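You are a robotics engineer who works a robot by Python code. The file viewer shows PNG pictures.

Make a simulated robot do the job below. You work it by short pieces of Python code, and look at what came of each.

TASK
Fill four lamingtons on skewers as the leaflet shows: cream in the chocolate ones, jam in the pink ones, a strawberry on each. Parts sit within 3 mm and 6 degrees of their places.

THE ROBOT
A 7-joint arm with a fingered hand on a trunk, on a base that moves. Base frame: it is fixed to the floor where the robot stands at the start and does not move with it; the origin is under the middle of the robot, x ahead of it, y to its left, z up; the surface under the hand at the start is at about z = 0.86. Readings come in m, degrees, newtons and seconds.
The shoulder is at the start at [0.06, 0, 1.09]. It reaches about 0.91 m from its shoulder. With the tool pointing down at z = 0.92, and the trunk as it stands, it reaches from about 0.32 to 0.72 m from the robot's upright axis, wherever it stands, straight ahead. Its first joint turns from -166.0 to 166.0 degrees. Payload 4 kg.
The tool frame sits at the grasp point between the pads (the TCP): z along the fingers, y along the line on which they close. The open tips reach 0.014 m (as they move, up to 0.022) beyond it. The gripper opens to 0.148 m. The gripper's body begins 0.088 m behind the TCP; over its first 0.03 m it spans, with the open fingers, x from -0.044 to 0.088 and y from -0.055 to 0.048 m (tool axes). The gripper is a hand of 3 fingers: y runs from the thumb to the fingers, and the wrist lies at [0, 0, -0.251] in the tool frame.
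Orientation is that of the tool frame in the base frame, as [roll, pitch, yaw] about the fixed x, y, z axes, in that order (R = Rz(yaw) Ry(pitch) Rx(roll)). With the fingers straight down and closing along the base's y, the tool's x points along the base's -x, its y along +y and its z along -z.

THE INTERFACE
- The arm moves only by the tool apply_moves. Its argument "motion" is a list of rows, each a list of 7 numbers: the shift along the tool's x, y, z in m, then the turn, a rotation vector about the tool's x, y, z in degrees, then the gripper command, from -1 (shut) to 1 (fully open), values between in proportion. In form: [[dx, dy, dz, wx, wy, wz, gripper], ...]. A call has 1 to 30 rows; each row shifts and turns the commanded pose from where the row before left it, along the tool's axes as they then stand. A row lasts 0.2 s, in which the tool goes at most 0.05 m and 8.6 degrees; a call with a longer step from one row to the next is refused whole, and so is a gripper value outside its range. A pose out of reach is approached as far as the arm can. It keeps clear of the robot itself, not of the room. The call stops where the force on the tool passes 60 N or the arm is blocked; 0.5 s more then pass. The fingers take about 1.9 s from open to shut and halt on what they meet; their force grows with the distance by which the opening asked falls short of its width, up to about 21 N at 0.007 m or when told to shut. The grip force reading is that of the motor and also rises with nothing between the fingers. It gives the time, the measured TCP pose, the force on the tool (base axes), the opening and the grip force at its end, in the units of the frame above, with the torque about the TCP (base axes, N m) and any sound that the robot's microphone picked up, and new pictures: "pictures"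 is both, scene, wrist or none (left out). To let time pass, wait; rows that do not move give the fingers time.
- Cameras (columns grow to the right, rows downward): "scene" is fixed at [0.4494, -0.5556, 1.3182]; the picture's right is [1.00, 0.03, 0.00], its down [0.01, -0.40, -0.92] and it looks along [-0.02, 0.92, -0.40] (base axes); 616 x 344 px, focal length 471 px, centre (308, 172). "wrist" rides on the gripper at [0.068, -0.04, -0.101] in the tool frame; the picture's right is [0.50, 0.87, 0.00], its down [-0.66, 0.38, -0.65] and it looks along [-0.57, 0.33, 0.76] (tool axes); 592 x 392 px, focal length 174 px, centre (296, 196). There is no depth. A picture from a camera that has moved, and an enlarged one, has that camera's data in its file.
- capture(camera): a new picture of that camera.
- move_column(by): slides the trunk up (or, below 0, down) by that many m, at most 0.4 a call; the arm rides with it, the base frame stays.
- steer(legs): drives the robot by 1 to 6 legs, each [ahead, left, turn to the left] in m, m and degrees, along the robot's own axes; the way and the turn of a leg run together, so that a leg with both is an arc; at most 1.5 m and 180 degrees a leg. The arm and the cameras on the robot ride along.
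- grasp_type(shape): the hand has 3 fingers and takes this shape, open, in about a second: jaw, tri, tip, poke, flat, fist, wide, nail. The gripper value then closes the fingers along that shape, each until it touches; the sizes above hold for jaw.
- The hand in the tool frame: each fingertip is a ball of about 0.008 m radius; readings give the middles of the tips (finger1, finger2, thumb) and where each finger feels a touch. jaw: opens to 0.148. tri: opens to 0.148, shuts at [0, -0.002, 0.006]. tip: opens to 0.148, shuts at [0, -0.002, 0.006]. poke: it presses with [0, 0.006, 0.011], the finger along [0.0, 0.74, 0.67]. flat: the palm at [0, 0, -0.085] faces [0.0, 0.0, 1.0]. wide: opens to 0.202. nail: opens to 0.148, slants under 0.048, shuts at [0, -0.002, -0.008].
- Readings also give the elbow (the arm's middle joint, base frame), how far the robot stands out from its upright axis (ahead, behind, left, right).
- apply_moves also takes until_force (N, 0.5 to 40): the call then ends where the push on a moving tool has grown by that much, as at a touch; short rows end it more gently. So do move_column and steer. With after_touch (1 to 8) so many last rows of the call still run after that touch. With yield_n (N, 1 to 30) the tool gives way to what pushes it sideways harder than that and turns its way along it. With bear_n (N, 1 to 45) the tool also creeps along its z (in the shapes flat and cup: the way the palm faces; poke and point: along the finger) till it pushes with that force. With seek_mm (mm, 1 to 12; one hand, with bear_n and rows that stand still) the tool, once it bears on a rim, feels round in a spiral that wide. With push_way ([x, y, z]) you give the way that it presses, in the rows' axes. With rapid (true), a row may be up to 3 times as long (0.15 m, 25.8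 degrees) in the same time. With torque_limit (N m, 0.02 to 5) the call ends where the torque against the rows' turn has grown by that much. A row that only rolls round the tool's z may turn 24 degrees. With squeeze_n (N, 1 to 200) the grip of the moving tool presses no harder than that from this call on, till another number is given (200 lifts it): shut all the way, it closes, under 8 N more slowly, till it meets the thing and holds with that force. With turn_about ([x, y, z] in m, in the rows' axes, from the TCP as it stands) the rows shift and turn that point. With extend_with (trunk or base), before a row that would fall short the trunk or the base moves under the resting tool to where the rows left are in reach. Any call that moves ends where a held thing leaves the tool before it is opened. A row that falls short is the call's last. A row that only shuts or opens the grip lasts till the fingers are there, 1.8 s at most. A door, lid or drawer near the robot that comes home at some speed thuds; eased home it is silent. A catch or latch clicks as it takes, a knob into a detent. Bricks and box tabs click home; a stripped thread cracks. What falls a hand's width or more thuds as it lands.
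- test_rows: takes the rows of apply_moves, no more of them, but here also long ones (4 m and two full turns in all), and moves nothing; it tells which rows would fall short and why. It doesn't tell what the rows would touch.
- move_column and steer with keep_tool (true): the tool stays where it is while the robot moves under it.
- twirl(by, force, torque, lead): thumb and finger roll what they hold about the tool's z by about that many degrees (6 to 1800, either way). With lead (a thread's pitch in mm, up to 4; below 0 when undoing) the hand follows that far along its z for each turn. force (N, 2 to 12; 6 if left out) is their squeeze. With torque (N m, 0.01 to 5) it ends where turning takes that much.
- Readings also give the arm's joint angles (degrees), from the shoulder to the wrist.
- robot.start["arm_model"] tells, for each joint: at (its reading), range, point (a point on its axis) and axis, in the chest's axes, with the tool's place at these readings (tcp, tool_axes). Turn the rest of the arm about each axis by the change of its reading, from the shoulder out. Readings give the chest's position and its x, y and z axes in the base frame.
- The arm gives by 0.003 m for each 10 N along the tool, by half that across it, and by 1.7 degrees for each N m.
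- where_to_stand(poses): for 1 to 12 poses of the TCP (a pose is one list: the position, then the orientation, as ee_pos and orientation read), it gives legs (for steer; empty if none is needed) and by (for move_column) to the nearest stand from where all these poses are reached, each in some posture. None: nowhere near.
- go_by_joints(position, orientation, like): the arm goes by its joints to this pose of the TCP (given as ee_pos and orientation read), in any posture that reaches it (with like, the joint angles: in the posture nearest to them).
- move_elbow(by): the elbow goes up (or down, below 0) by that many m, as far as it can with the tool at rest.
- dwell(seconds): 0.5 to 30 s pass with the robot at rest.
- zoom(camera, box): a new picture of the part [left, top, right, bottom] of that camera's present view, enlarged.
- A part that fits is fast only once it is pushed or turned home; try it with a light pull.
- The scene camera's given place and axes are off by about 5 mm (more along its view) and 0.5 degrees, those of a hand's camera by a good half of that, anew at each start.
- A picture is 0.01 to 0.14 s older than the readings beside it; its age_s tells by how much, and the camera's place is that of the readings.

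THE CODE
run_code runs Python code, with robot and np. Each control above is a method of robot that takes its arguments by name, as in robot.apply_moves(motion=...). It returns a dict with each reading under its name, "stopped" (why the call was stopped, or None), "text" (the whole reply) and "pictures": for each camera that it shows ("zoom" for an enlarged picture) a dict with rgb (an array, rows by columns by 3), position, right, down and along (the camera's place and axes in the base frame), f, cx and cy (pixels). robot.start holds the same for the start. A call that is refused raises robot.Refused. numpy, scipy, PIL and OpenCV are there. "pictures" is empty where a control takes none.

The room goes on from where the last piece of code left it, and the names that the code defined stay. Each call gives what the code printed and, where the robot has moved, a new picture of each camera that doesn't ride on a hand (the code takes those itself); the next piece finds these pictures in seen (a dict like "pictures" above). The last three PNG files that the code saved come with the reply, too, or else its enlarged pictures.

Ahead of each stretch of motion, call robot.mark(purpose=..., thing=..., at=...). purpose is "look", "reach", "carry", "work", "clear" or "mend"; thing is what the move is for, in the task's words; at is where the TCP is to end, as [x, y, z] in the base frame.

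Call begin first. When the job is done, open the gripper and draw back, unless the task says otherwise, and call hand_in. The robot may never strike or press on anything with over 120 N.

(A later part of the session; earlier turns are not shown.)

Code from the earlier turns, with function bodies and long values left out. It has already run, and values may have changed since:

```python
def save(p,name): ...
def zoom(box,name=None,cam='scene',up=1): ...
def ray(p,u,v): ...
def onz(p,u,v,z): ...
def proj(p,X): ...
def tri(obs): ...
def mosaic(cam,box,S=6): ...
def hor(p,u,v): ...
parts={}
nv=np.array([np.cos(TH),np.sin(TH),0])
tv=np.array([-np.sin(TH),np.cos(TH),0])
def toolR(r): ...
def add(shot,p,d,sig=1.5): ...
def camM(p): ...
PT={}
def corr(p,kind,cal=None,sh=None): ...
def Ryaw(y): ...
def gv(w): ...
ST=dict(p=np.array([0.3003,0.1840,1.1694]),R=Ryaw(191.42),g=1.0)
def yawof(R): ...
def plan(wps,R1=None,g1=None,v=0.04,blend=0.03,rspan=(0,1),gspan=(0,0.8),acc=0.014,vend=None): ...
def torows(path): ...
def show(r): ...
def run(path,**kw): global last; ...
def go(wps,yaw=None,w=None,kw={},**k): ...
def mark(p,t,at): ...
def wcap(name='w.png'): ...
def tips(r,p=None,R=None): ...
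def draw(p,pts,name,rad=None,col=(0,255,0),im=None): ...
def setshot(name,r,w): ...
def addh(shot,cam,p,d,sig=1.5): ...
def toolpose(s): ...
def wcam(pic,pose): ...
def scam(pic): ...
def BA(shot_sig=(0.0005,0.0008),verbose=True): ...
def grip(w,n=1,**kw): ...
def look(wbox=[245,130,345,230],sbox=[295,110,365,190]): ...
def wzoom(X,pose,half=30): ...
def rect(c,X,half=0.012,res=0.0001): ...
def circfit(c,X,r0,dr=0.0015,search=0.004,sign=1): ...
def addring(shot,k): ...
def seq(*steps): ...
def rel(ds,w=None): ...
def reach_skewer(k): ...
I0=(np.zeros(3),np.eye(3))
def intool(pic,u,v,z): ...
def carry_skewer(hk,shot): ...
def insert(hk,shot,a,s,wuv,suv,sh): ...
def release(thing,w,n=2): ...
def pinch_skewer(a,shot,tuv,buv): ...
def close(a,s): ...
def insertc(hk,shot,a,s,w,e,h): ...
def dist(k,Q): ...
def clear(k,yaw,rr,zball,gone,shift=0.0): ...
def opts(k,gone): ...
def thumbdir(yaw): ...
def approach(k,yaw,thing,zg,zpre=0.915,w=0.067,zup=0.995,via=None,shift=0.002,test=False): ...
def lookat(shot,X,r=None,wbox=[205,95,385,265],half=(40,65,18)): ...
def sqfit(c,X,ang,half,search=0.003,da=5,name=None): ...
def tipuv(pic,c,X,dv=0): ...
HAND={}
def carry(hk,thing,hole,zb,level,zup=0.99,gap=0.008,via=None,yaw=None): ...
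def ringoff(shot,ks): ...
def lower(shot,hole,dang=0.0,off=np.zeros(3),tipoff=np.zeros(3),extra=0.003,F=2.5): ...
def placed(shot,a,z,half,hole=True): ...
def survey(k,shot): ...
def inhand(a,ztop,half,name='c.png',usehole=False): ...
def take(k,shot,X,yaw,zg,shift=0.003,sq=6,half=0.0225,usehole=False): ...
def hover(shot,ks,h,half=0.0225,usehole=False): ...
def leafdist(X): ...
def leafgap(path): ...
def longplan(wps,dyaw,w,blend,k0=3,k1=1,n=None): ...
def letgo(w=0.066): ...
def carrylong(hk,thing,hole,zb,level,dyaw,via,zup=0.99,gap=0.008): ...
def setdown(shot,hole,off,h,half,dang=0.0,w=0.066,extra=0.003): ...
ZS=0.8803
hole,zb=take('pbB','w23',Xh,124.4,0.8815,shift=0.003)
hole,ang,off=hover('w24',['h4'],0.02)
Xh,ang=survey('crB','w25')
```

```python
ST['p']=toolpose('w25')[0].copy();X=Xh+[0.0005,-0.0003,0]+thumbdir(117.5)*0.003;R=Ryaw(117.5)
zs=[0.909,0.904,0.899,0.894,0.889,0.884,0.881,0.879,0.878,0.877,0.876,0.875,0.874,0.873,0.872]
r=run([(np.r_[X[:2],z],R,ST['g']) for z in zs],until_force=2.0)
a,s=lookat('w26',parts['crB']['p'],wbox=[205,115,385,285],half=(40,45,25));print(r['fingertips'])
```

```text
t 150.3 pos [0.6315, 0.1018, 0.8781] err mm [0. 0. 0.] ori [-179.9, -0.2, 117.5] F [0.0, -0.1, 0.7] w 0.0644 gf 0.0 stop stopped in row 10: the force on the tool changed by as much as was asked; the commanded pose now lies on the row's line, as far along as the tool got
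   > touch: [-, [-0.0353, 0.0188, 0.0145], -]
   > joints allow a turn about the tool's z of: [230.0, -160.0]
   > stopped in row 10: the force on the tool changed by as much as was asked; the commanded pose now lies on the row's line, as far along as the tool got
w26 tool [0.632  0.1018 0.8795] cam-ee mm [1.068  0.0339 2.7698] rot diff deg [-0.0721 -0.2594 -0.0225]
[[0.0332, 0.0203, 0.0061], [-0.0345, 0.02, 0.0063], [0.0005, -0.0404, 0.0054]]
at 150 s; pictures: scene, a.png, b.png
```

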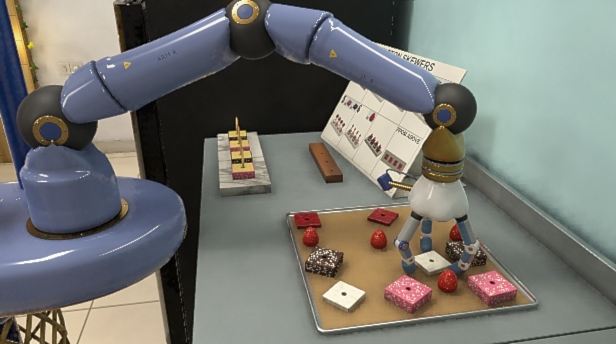

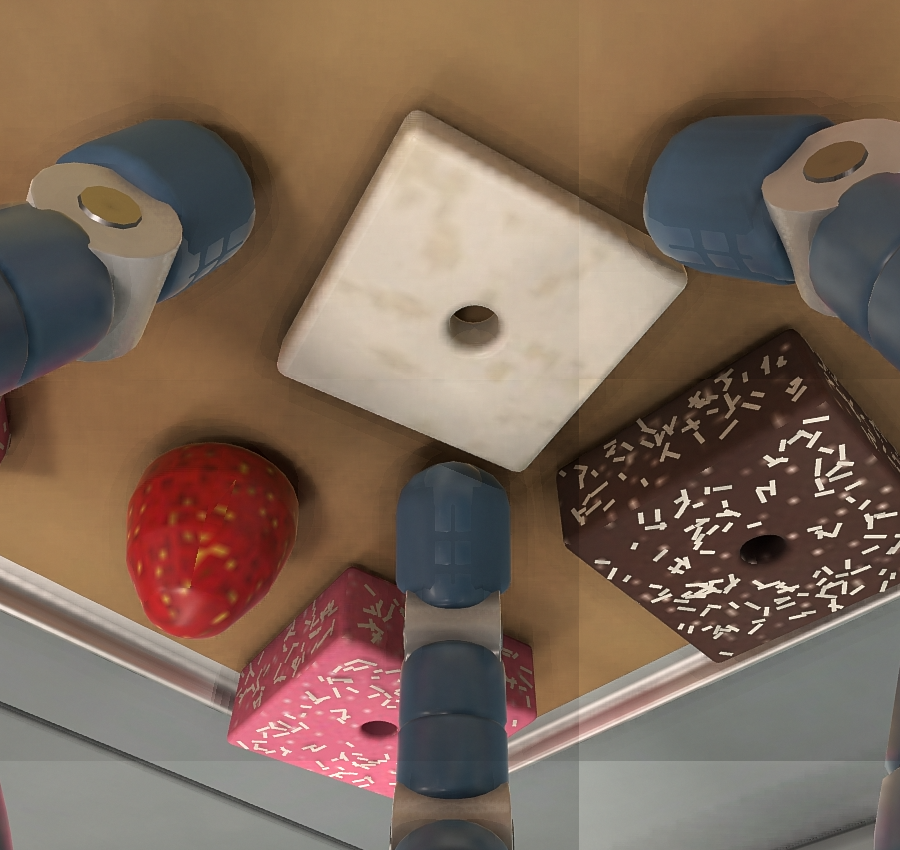

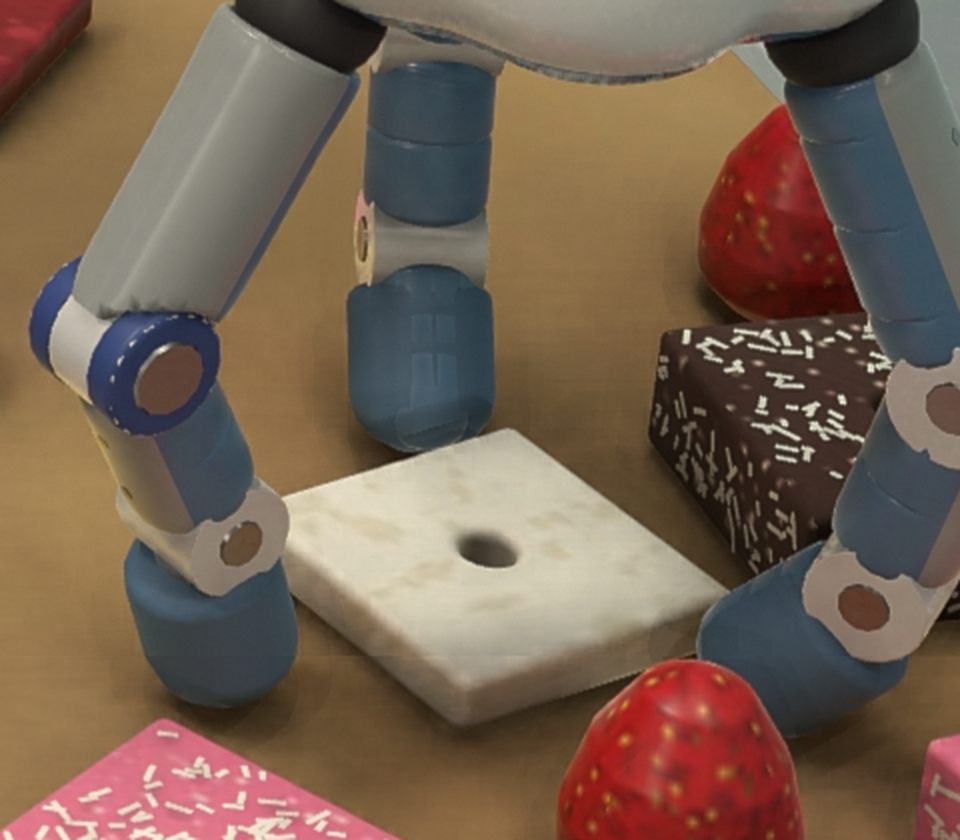

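```python
print(r['touch'])
def ntouch(r): return sum(isinstance(t,(list,tuple)) for t in r.get('touch',[]))
r=grip(0.0,n=1,squeeze_n=5);print(r['fingertips'],ntouch(r))
a,s=lookat('w27',parts['crB']['p'],wbox=[205,115,385,285],half=(40,45,25))
hole,ang=inhand(a,0.0062,0.0225,usehole=True)
```

```text
[None, [-0.0353, 0.0188, 0.0145], None]
t 152.0 pos [0.6314, 0.1019, 0.8781] err mm [-0.1  0.1  0. ] ori [-179.9, -0.2, 117.5] F [-0.9, -0.4, 0.5] w 0.0429 gf 0.0 stop None
   > mean force: [-0.15, -0.05, 0.92]
   > touch: [[0.0284, 0.0188, 0.0133], [-0.029, 0.0181, 0.0137], -]
   > joints allow a turn about the tool's z of: [230.0, -160.0]
[[0.031, 0.0184, 0.0053], [-0.0309, 0.0177, 0.0057], [0.0001, -0.0224, 0.0062]] 2
w27 tool [0.632  0.1018 0.8795] cam-ee mm [ 1.1561 -0.1166  2.8413] rot diff deg [-0.0305 -0.2368 -0.0006]
in hand: hole [1.1882 7.8229] r 0.004 sc 44 square [1.1882 8.1229] ang -0.5 sc 33
at 152 s; pictures: scene, a.png, b.png, c.png
```

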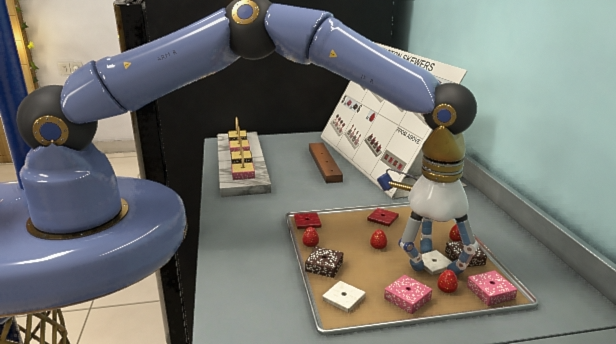

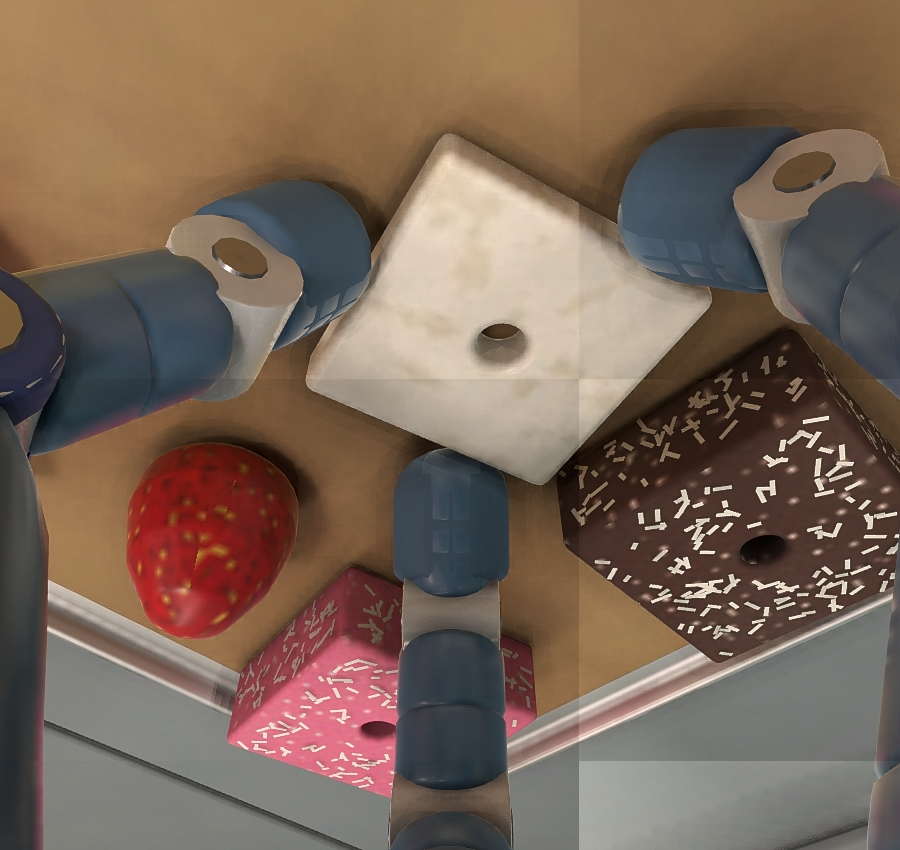

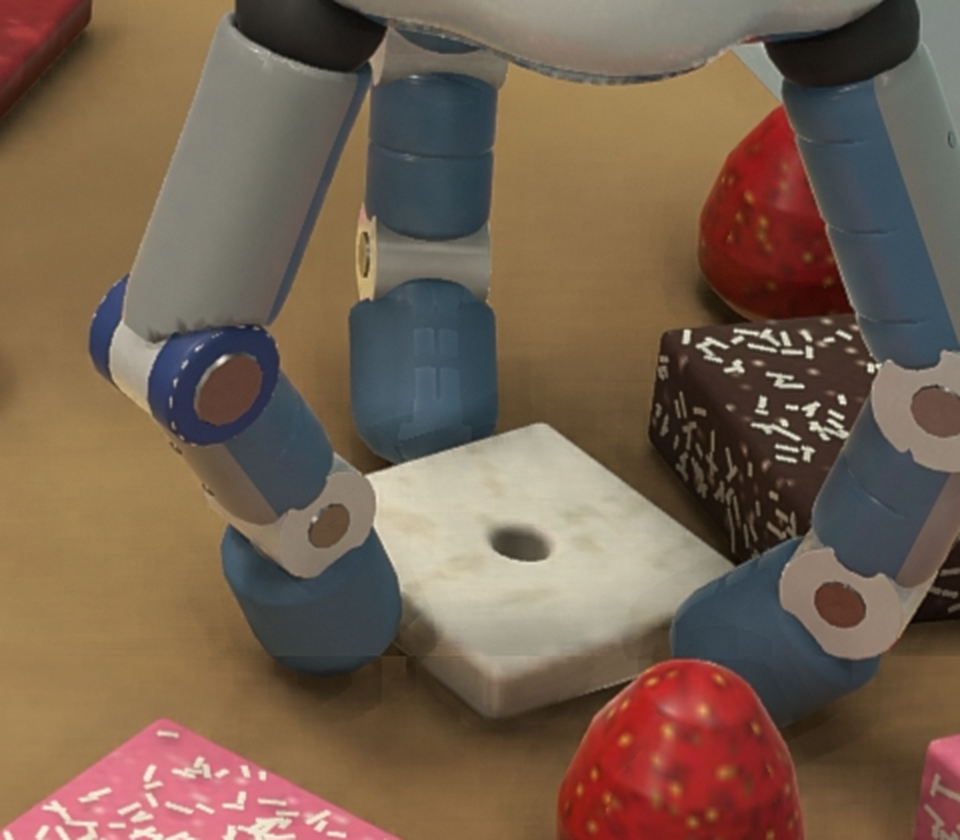

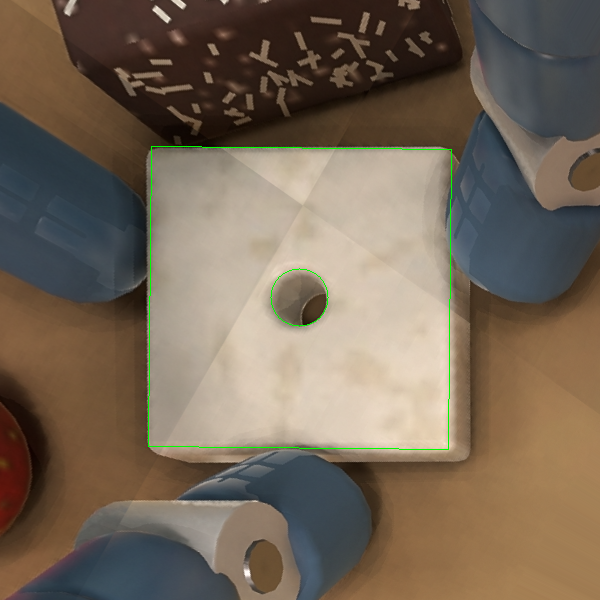

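```python
r=run(seq(lambda:rel([[0,0,0.001]]),lambda:rel([[0,0,0]]*2)));print(r['fingertips'],ntouch(r))
a,s=lookat('w28',parts['crB']['p'],wbox=[205,115,385,285],half=(40,45,25))
hole,ang=inhand(a,0.0072,0.0225,usehole=True)
```

```text
t 153.1 pos [0.6325, 0.1006, 0.8804] err mm [ 1.  -1.2  1.3] ori [-179.8, -0.2, 117.5] F [-0.5, 0.1, 0.1] w 0.027 gf 4.0 stop None
   > mean force: [-0.09, 0.01, -0.02]
   > touch: [-, -, [-0.0011, -0.0003, 0.0074]]
   > joints allow a turn about the tool's z of: [230.0, -160.0]
[[0.031, 0.0184, 0.0053], [-0.032, 0.0173, 0.006], [-0.0004, -0.0069, 0.0063]] 1
w28 tool [0.633  0.1011 0.8804] cam-ee mm [1.0607 1.0912 0.0515] rot diff deg [ 0.0117 -0.2276 -0.084 ]
in hand: hole [-0.0329 -1.8901] r 0.0046 sc 11 square [ 1.1671 -0.9901] ang 0.0 sc 10
at 153 s; pictures: scene, a.png, b.png, c.png
```

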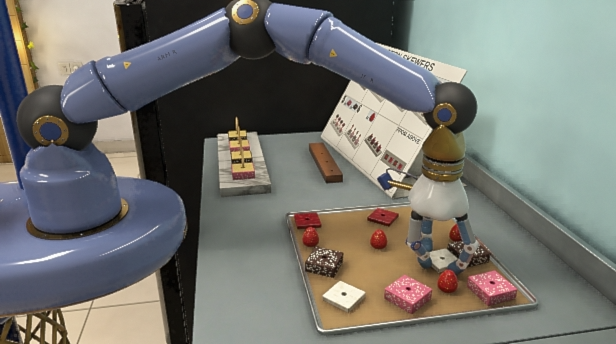

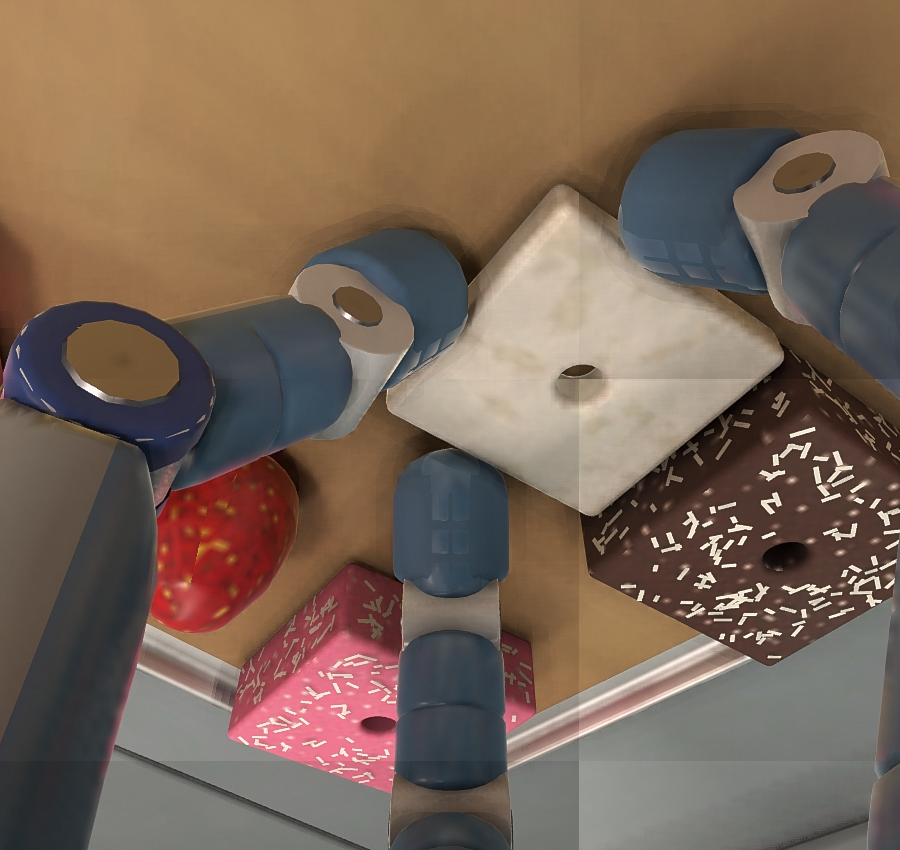

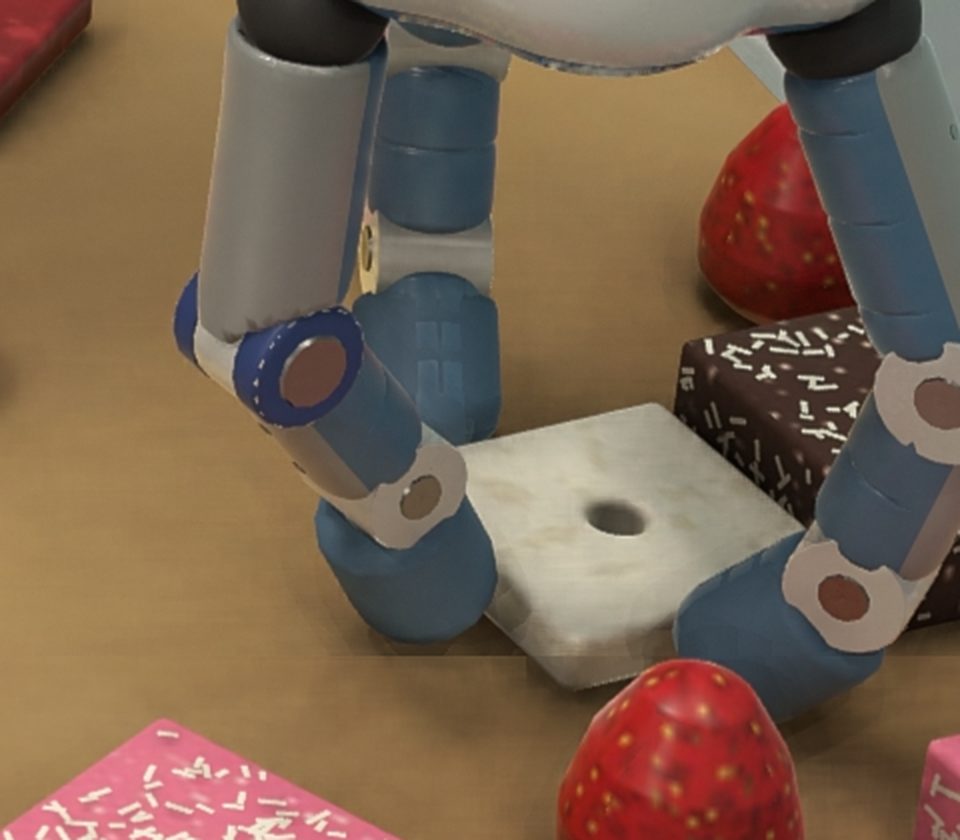

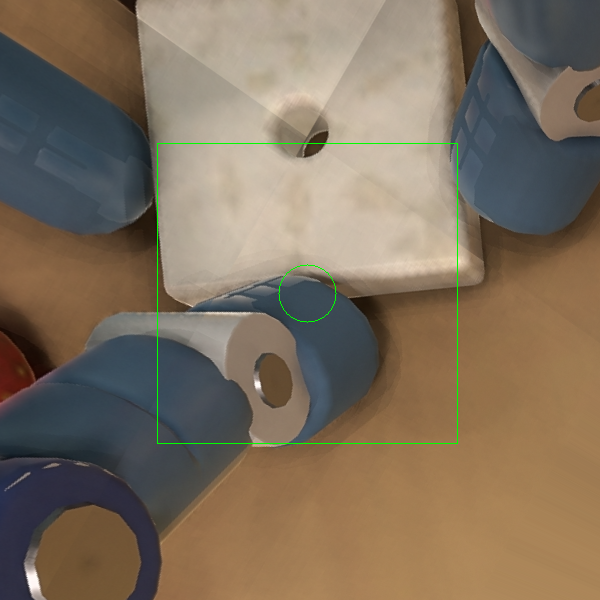

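```python
aa=mosaic('wrist',[250,120,420,290],S=5);cw=wcam(aa,'w28');p,R=toolpose('w28')
X0=np.r_[(p+R@[0.0005,0.0235,0])[:2],0.8725];Xh,rr,sc=circfit(cw,X0,0.004,0.0004);X,ang,s2=sqfit(cw,Xh,24,0.0225,search=0.0012,da=8,name='a.png');print(Xh,rr,sc,X,ang,s2)
Xc,rr,sc=circfit(cw,parts['ctB']['p']+[0.004,0.002,0],0.0045,0.0008,search=0.005);X2,ang2,s2=sqfit(cw,Xc,15,0.0245,search=0.0015,da=10,name='b.png');print(Xc,rr,sc,X2,ang2,s2)
sT3=mosaic('scene',[400,205,520,310]);save(sT3,'c.png')
```

```text
[0.6543 0.1119 0.8725] 0.004071931958325709 37.2053 [0.654  0.1119 0.8725] 21.5 32.16096
[0.7006 0.127  0.8822] 0.00372050340526849 22.621 [0.7009 0.1267 0.8822] 20.5 20.733747
at 153 s; pictures: a.png, b.png, c.png
```

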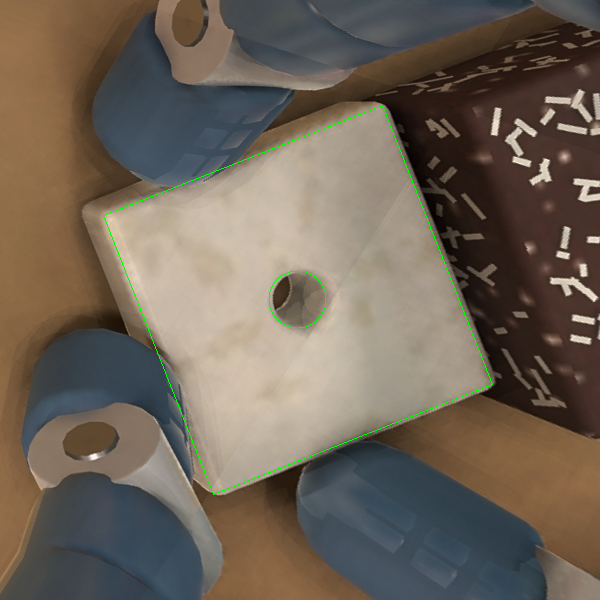

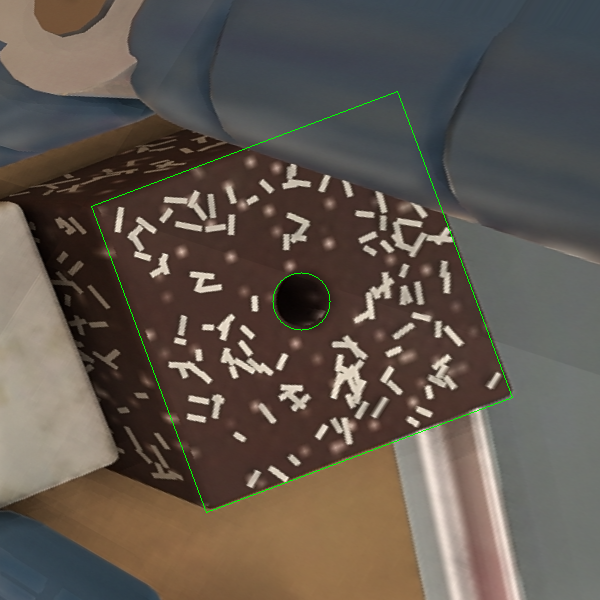

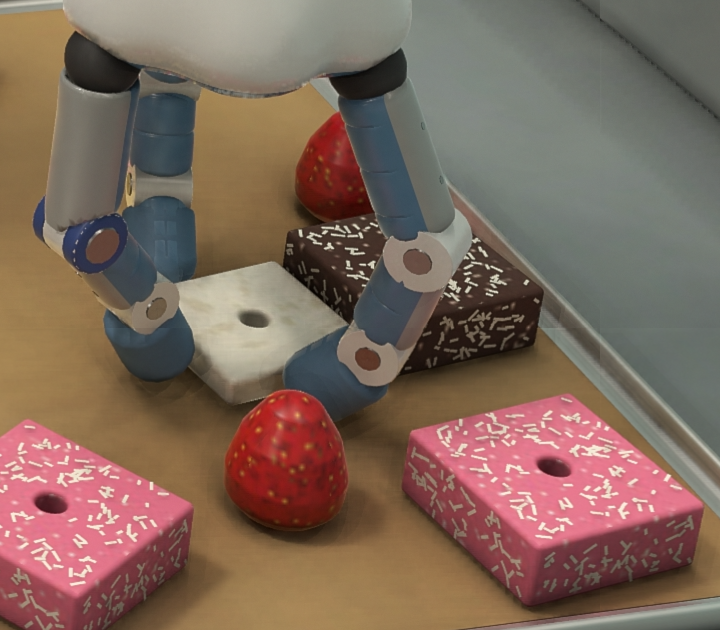

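```python
parts['crB'].update(p=np.array([0.6541,0.1118,0.8725]),ang=21.5);parts['ctB'].update(p=np.array([0.7008,0.1269,0.8822]),ang=20.5)
X=parts['crB']['p']+thumbdir(111.5)*0.010
mark('mend','cream filling',[X[0],X[1],0.880])
ST['p']=np.r_[p[:2],ST['p'][2]];z=ST['p'][2]+0.0005
r=run(seq(lambda:rel([[0,0,0]],w=0.063),lambda:plan([[X[0],X[1],z]],Ryaw(111.5),v=0.007,acc=0.006)));print(r['fingertips']);assert ntouch(r)==0
r=grip(0.0,n=1,squeeze_n=5);print(r['fingertips'],ntouch(r))
a,s=lookat('w29',parts['crB']['p'],wbox=[205,115,385,285],half=(40,45,25))
def inhand(a,ztop,half,name='c.png',usehole=False,y0=0.004):
    c=wcam(a,I0);X0=np.array([0,y0,ztop]);Xh,rr,sc=circfit(c,X0,0.0046,0.0008,search=0.006);X,ang,s2=sqfit(c,Xh,0,half,search=0.0012,name=name)
    print('in hand: hole',1000*Xh[:2],'r',round(rr,4),'sc',round(float(sc)),'square',1000*X[:2],'ang',ang,'sc',round(float(s2)));assert sc>18
    if rr<0.0044: Xh=Xh+[-0.0004,0.0002,0]
    return (Xh if usehole else X)[:2],ang
hole,ang=inhand(a,0.0072,0.0225,usehole=True,y0=0.011)
```

```text
t 155.3 pos [0.6438, 0.1079, 0.8809] err mm [-1.  -0.2  1.3] ori [179.9, 0.1, 111.5] F [-0.5, -0.1, -0.5] w 0.0638 gf 0.0 stop None
   > joints allow a turn about the tool's z of: [220.0, -160.0]
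[[0.0332, 0.0202, 0.0063], [-0.0341, 0.0193, 0.0063], [0.0002, -0.039, 0.0056]]
t 157.6 pos [0.6437, 0.1079, 0.8807] err mm [-1.1 -0.2  1.1] ori [179.9, 0.1, 111.5] F [0.8, -0.2, -0.6] w 0.0375 gf 5.0 stop None
   > mean force: [-0.02, 0.19, -0.02]
   > touch: [[0.0231, 0.0155, 0.0082], [-0.0241, 0.0165, 0.007], [-0.0001, -0.0111, 0.0071]]
   > joints allow a turn about the tool's z of: [220.0, -160.0]
[[0.0285, 0.0161, 0.0061], [-0.0298, 0.0162, 0.0054], [0.0004, -0.0157, 0.004]] 3
w29 tool [0.6443 0.1078 0.8804] cam-ee mm [ 1.1417 -0.2601 -0.6234] rot diff deg [ 0.1125 -0.0668 -0.0055]
in hand: hole [ 0.8502 11.4415] r 0.004 sc 38 square [ 1.1502 11.7415] ang -0.5 sc 26
at 158 s; pictures: scene, a.png, b.png, c.png
```

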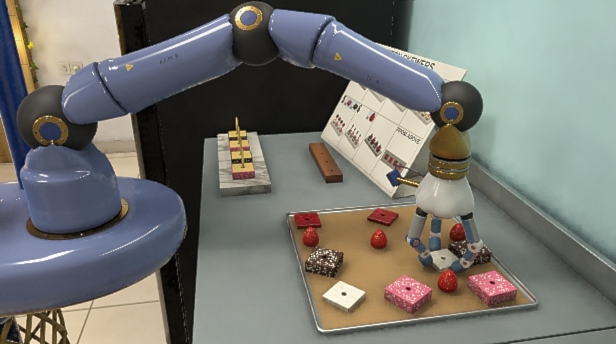

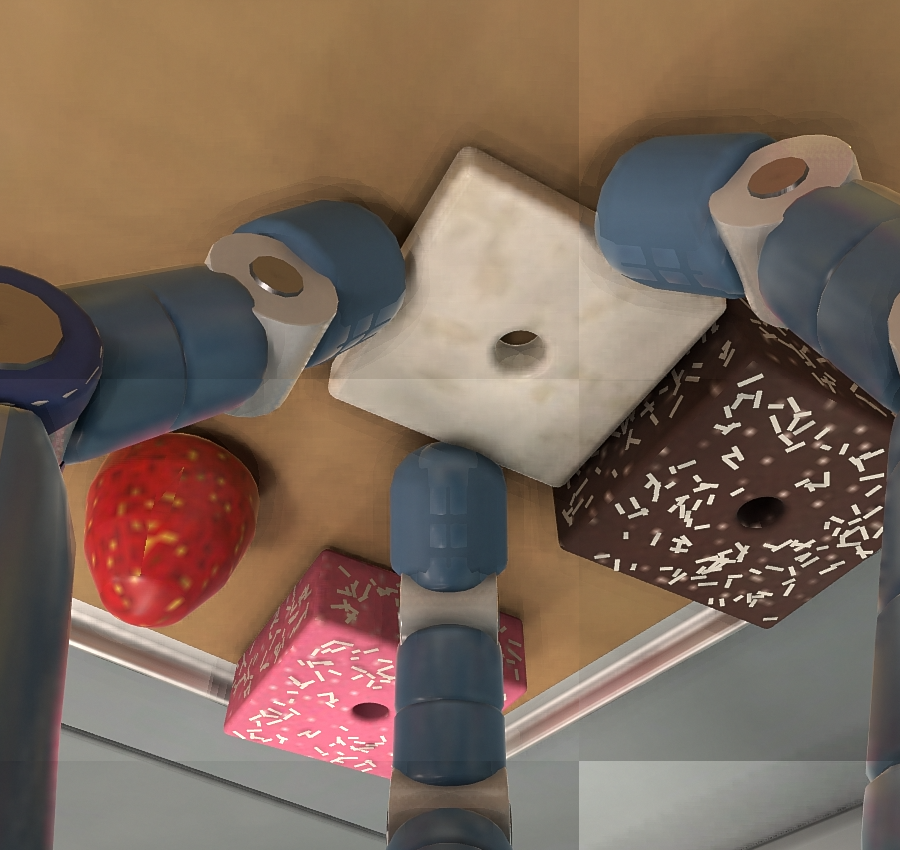

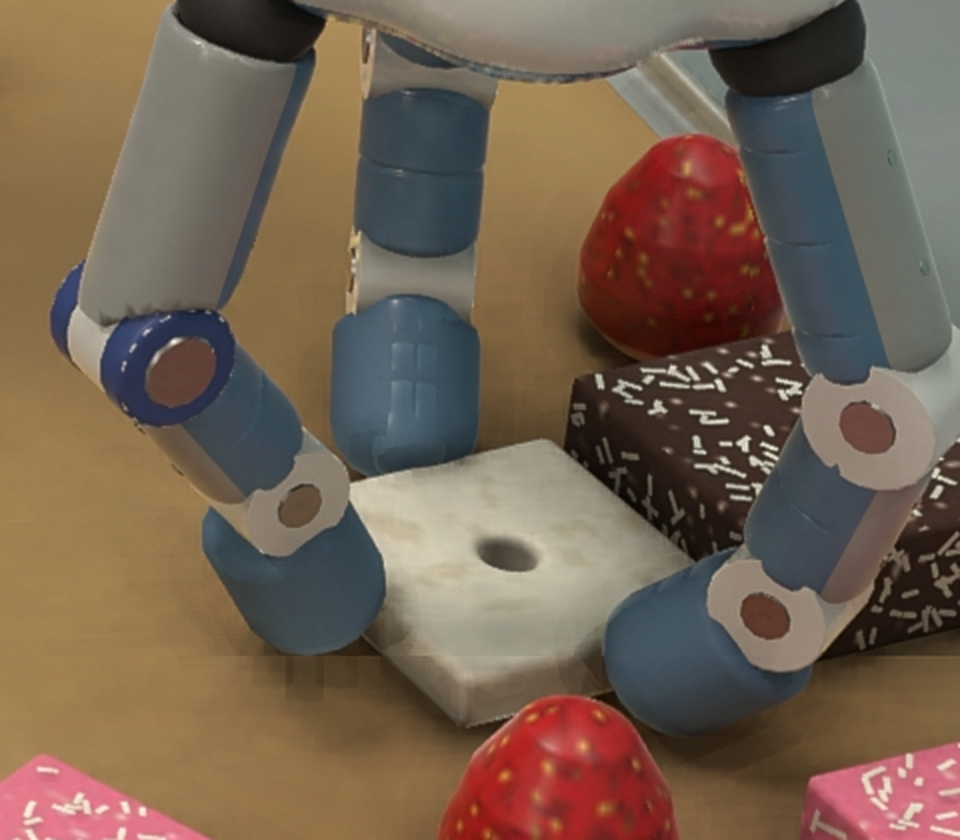

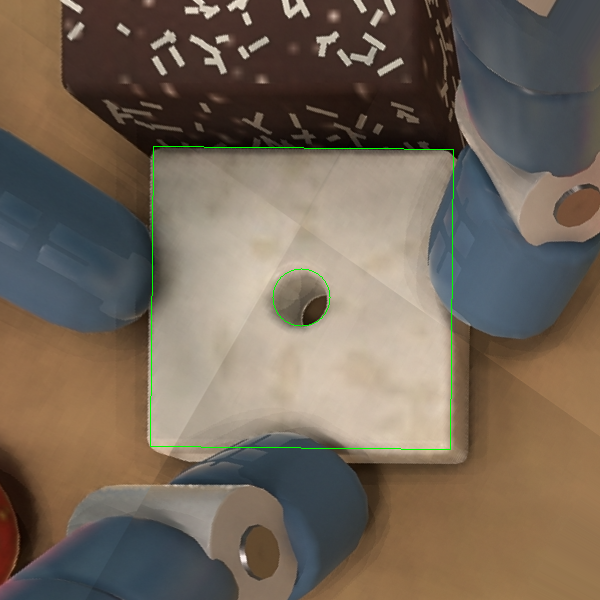

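```python
mark('reach','cream filling',ST['p']+[0,0,-0.002])
r=run(rel([[0,0,-0.0012],[0,0,-0.0024],[0,0,-0.0034],[0,0,-0.004],[0,0,-0.004],[0,0,-0.004]]),until_force=8);print(r['fingertips'])
a,s=lookat('w30',parts['crB']['p'],wbox=[205,115,385,285],half=(40,45,25))
```

```text
t 159.0 pos [0.6449, 0.1063, 0.8788] err mm [ 0.1 -1.8  3.2] ori [179.8, 0.1, 111.5] F [-1.5, 0.4, 6.8] w 0.0375 gf 5.2 stop None
   > mean force: [-0.78, -0.19, 6.42]
   > touch: [[0.0226, 0.016, 0.0058], [-0.024, 0.0156, 0.0062], [0.0001, -0.0101, 0.0063]]
   > joints allow a turn about the tool's z of: [220.0, -160.0]
[[0.0279, 0.0158, 0.0054], [-0.0298, 0.0162, 0.0054], [0.0004, -0.0157, 0.004]]
w30 tool [0.6443 0.1068 0.879 ] cam-ee mm [-1.1096  0.9969  0.3156] rot diff deg [ 0.1446 -0.2196  0.1124]
at 159 s; pictures: scene, a.png, b.png
```

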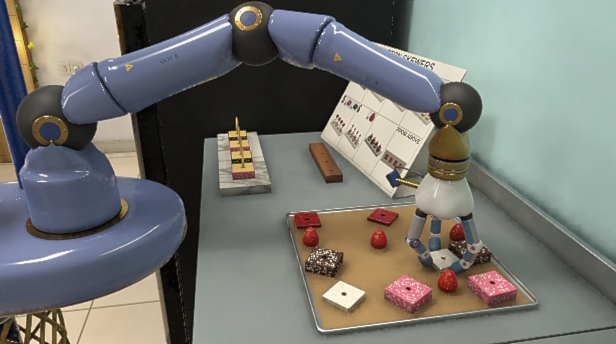

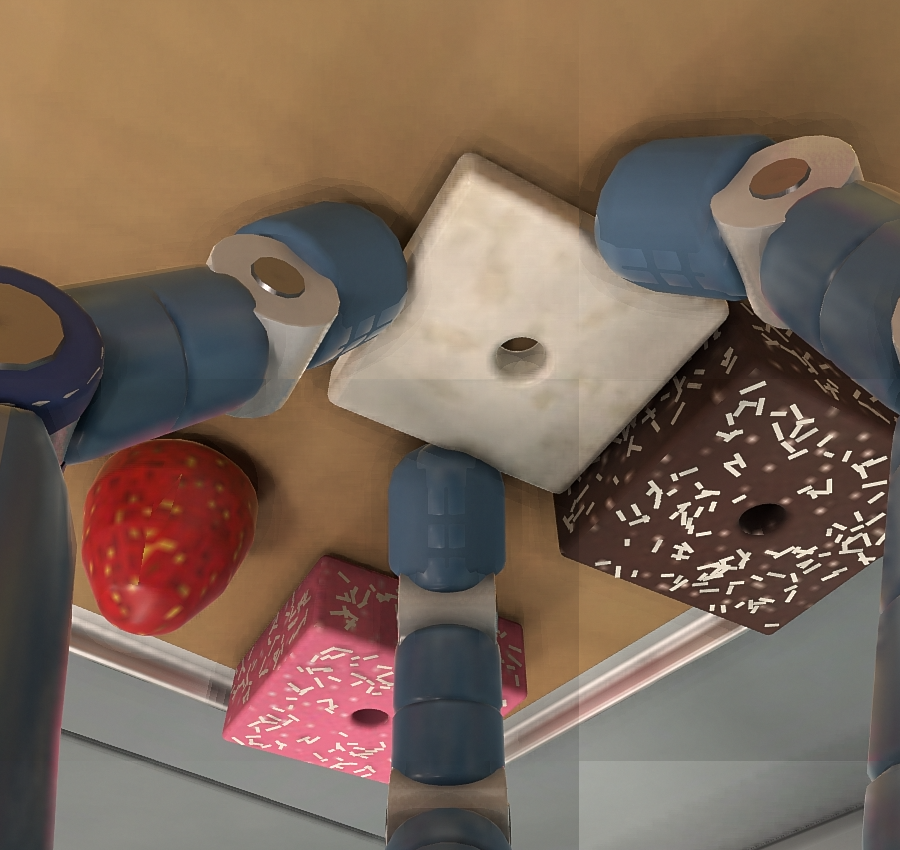

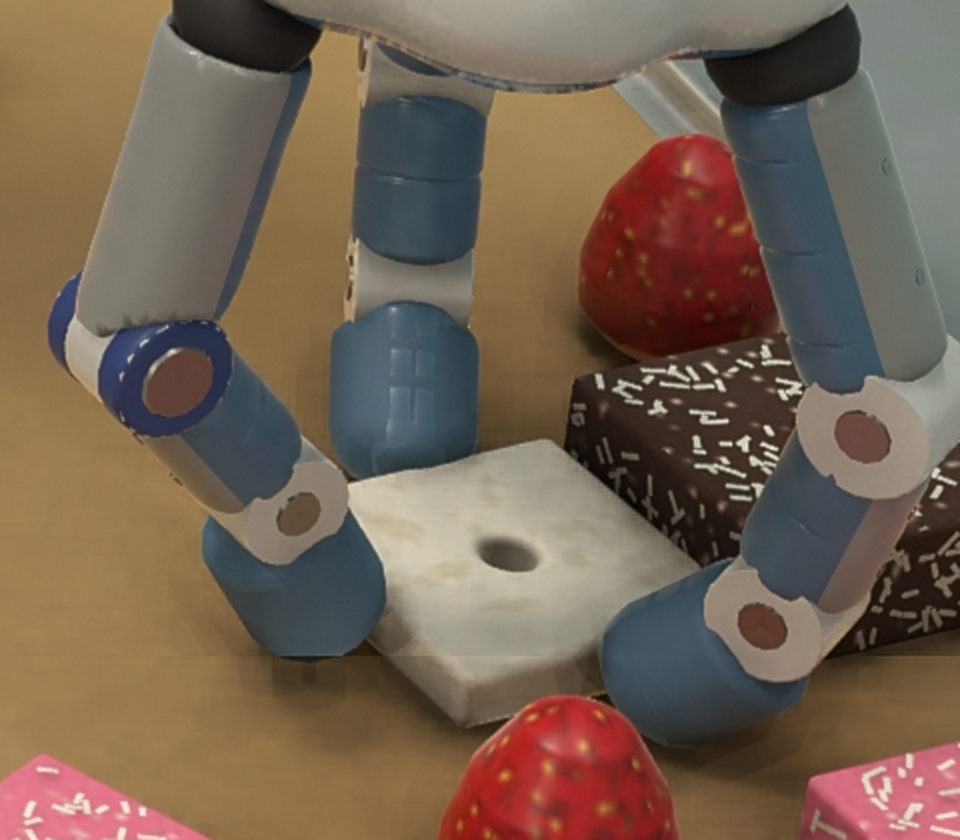

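```python
X=PT['h1'];mark('carry','cream filling',[X[0],X[1],0.916])
b=thumbdir(111.5)
r=run(rel([[0,0,0.003],b*0.001+[0,0,0.006],b*0.002+[0,0,0.012],b*0.003+[0,0,0.020],b*0.003+[0,0,0.028]]));print(r['fingertips'])
a,s=lookat('w31',parts['crB']['p'],wbox=[205,115,385,285],half=(40,55,15))
hole,ang=inhand(a,0.006,0.0225,usehole=True,y0=0.011)
```

```text
t 160.3 pos [0.6412, 0.1076, 0.8881] err mm [0. 0. 0.] ori [179.9, 0.1, 111.5] F [-0.1, 0.9, 0.0] w 0.0326 gf 5.2 stop stopped in row 5: the held thing left the tool; the commanded pose is now the measured one
   > touch: [[0.0224, 0.0159, 0.0134], [-0.0244, 0.017, 0.0141], -]
   > joints allow a turn about the tool's z of: [220.0, -160.0]
   > stopped in row 5: the held thing left the tool; the commanded pose is now the measured one
[[0.0263, 0.0138, 0.0057], [-0.0281, 0.0146, 0.0042], [-0.0005, -0.0116, 0.0041]]
w31 tool [0.641  0.1074 0.8886] cam-ee mm [-0.3865 -0.4852  0.9332] rot diff deg [ 0.0698 -0.1373  0.0173]
in hand: hole [3.7144 8.2363] r 0.0039 sc 40 square [4.9144 8.5363] ang 1.0 sc 22
at 165 s; pictures: scene, a.png, b.png, c.png
```

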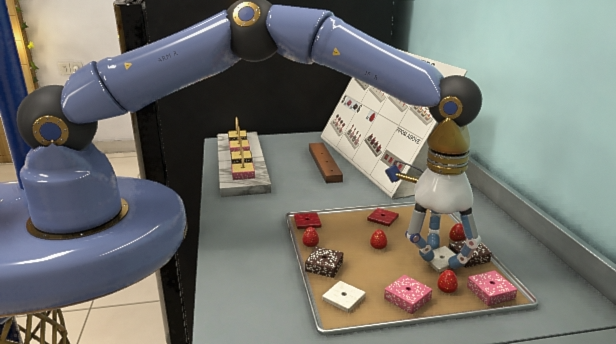

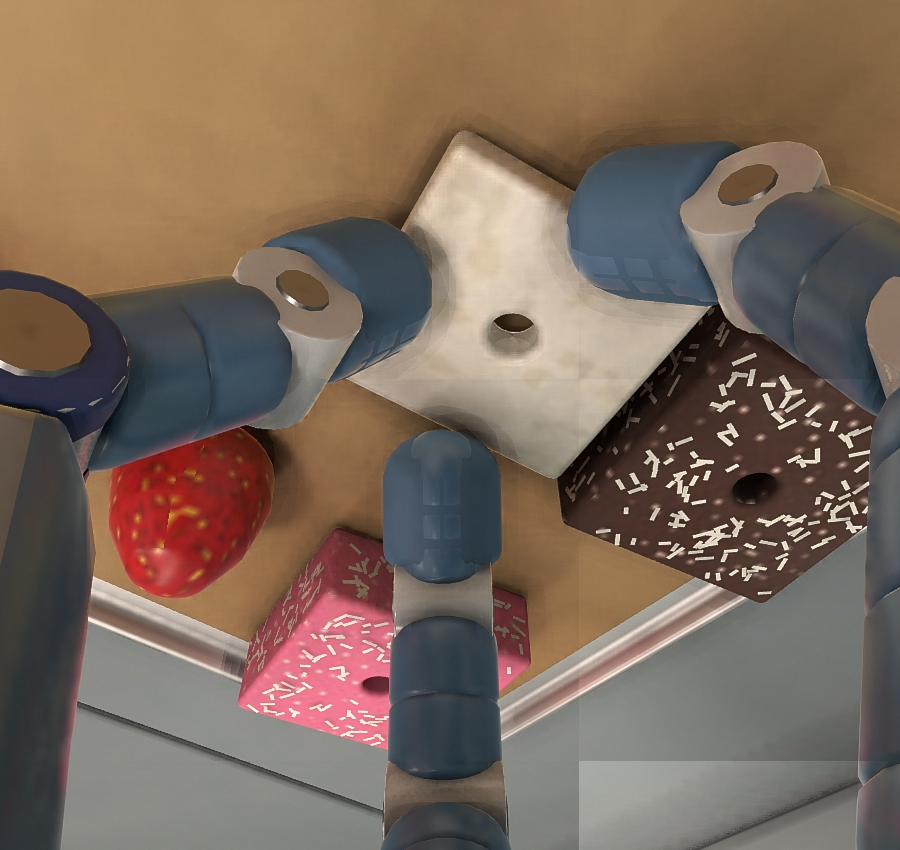

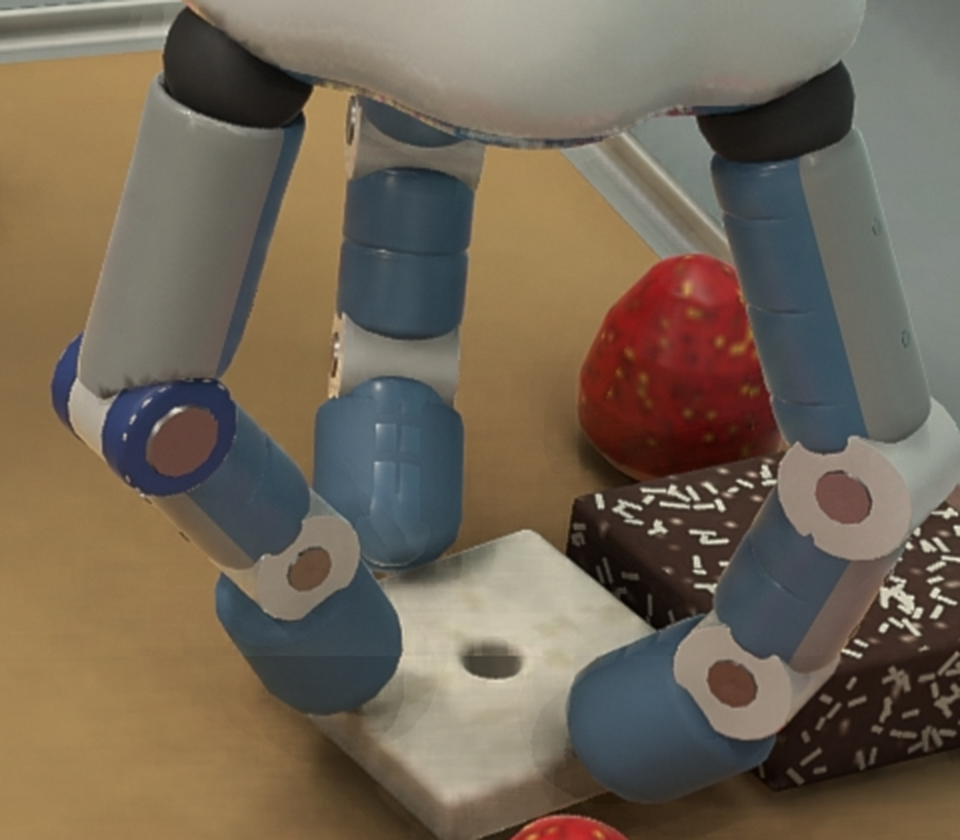

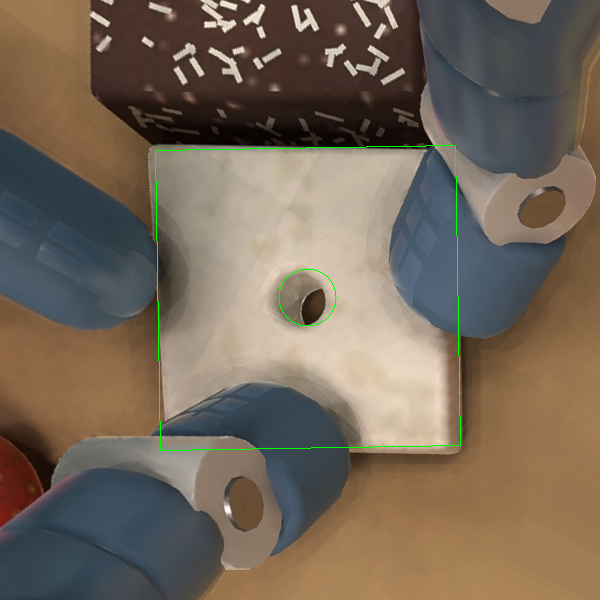

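```python
mark('mend','cream filling',ST['p'])
r=run(rel([[0,0,0]],w=0.063))
a,s=lookat('w32',parts['crB']['p'],wbox=[205,115,385,285],half=(40,55,20))
cw=wcam(a,'w32')
Xh,rr,sc=circfit(cw,np.array([0.652,0.111,0.8722]),0.004,0.0004,search=0.006);X,ang,s2=sqfit(cw,Xh,21,0.0225,search=0.0012,da=8,name='c.png');print(Xh,rr,sc,X,ang,s2)
Xc,rr,sc=circfit(cw,parts['ctB']['p'],0.004,0.0005,search=0.003);print(Xc,sqfit(cw,Xc,20,0.0245,search=0.0015,da=6))
print(toolpose('w32')[0])
```

```text
t 166.7 pos [0.6412, 0.1076, 0.8883] err mm [0.  0.  0.2] ori [179.9, 0.1, 111.5] F [0.4, 0.4, 1.4] w 0.0618 gf 0.1 stop None
   > mean force: [0.1, 0.05, -0.09]
   > joints allow a turn about the tool's z of: [220.0, -160.0]
w32 tool [0.641  0.1074 0.8887] cam-ee mm [-0.3774 -0.4842  0.7384] rot diff deg [ 0.0695 -0.1465  0.0196]
[0.6537 0.1122 0.8722] 0.004002787078180367 40.949825 [0.6534 0.1119 0.8722] 22.0 32.712185
[0.7013 0.1275 0.8822] (array([0.7019, 0.1275, 0.8822]), np.float64(20.5), np.float32(23.322647))
[0.641  0.1074 0.8887]
at 167 s; pictures: scene, a.png, b.png, c.png
```

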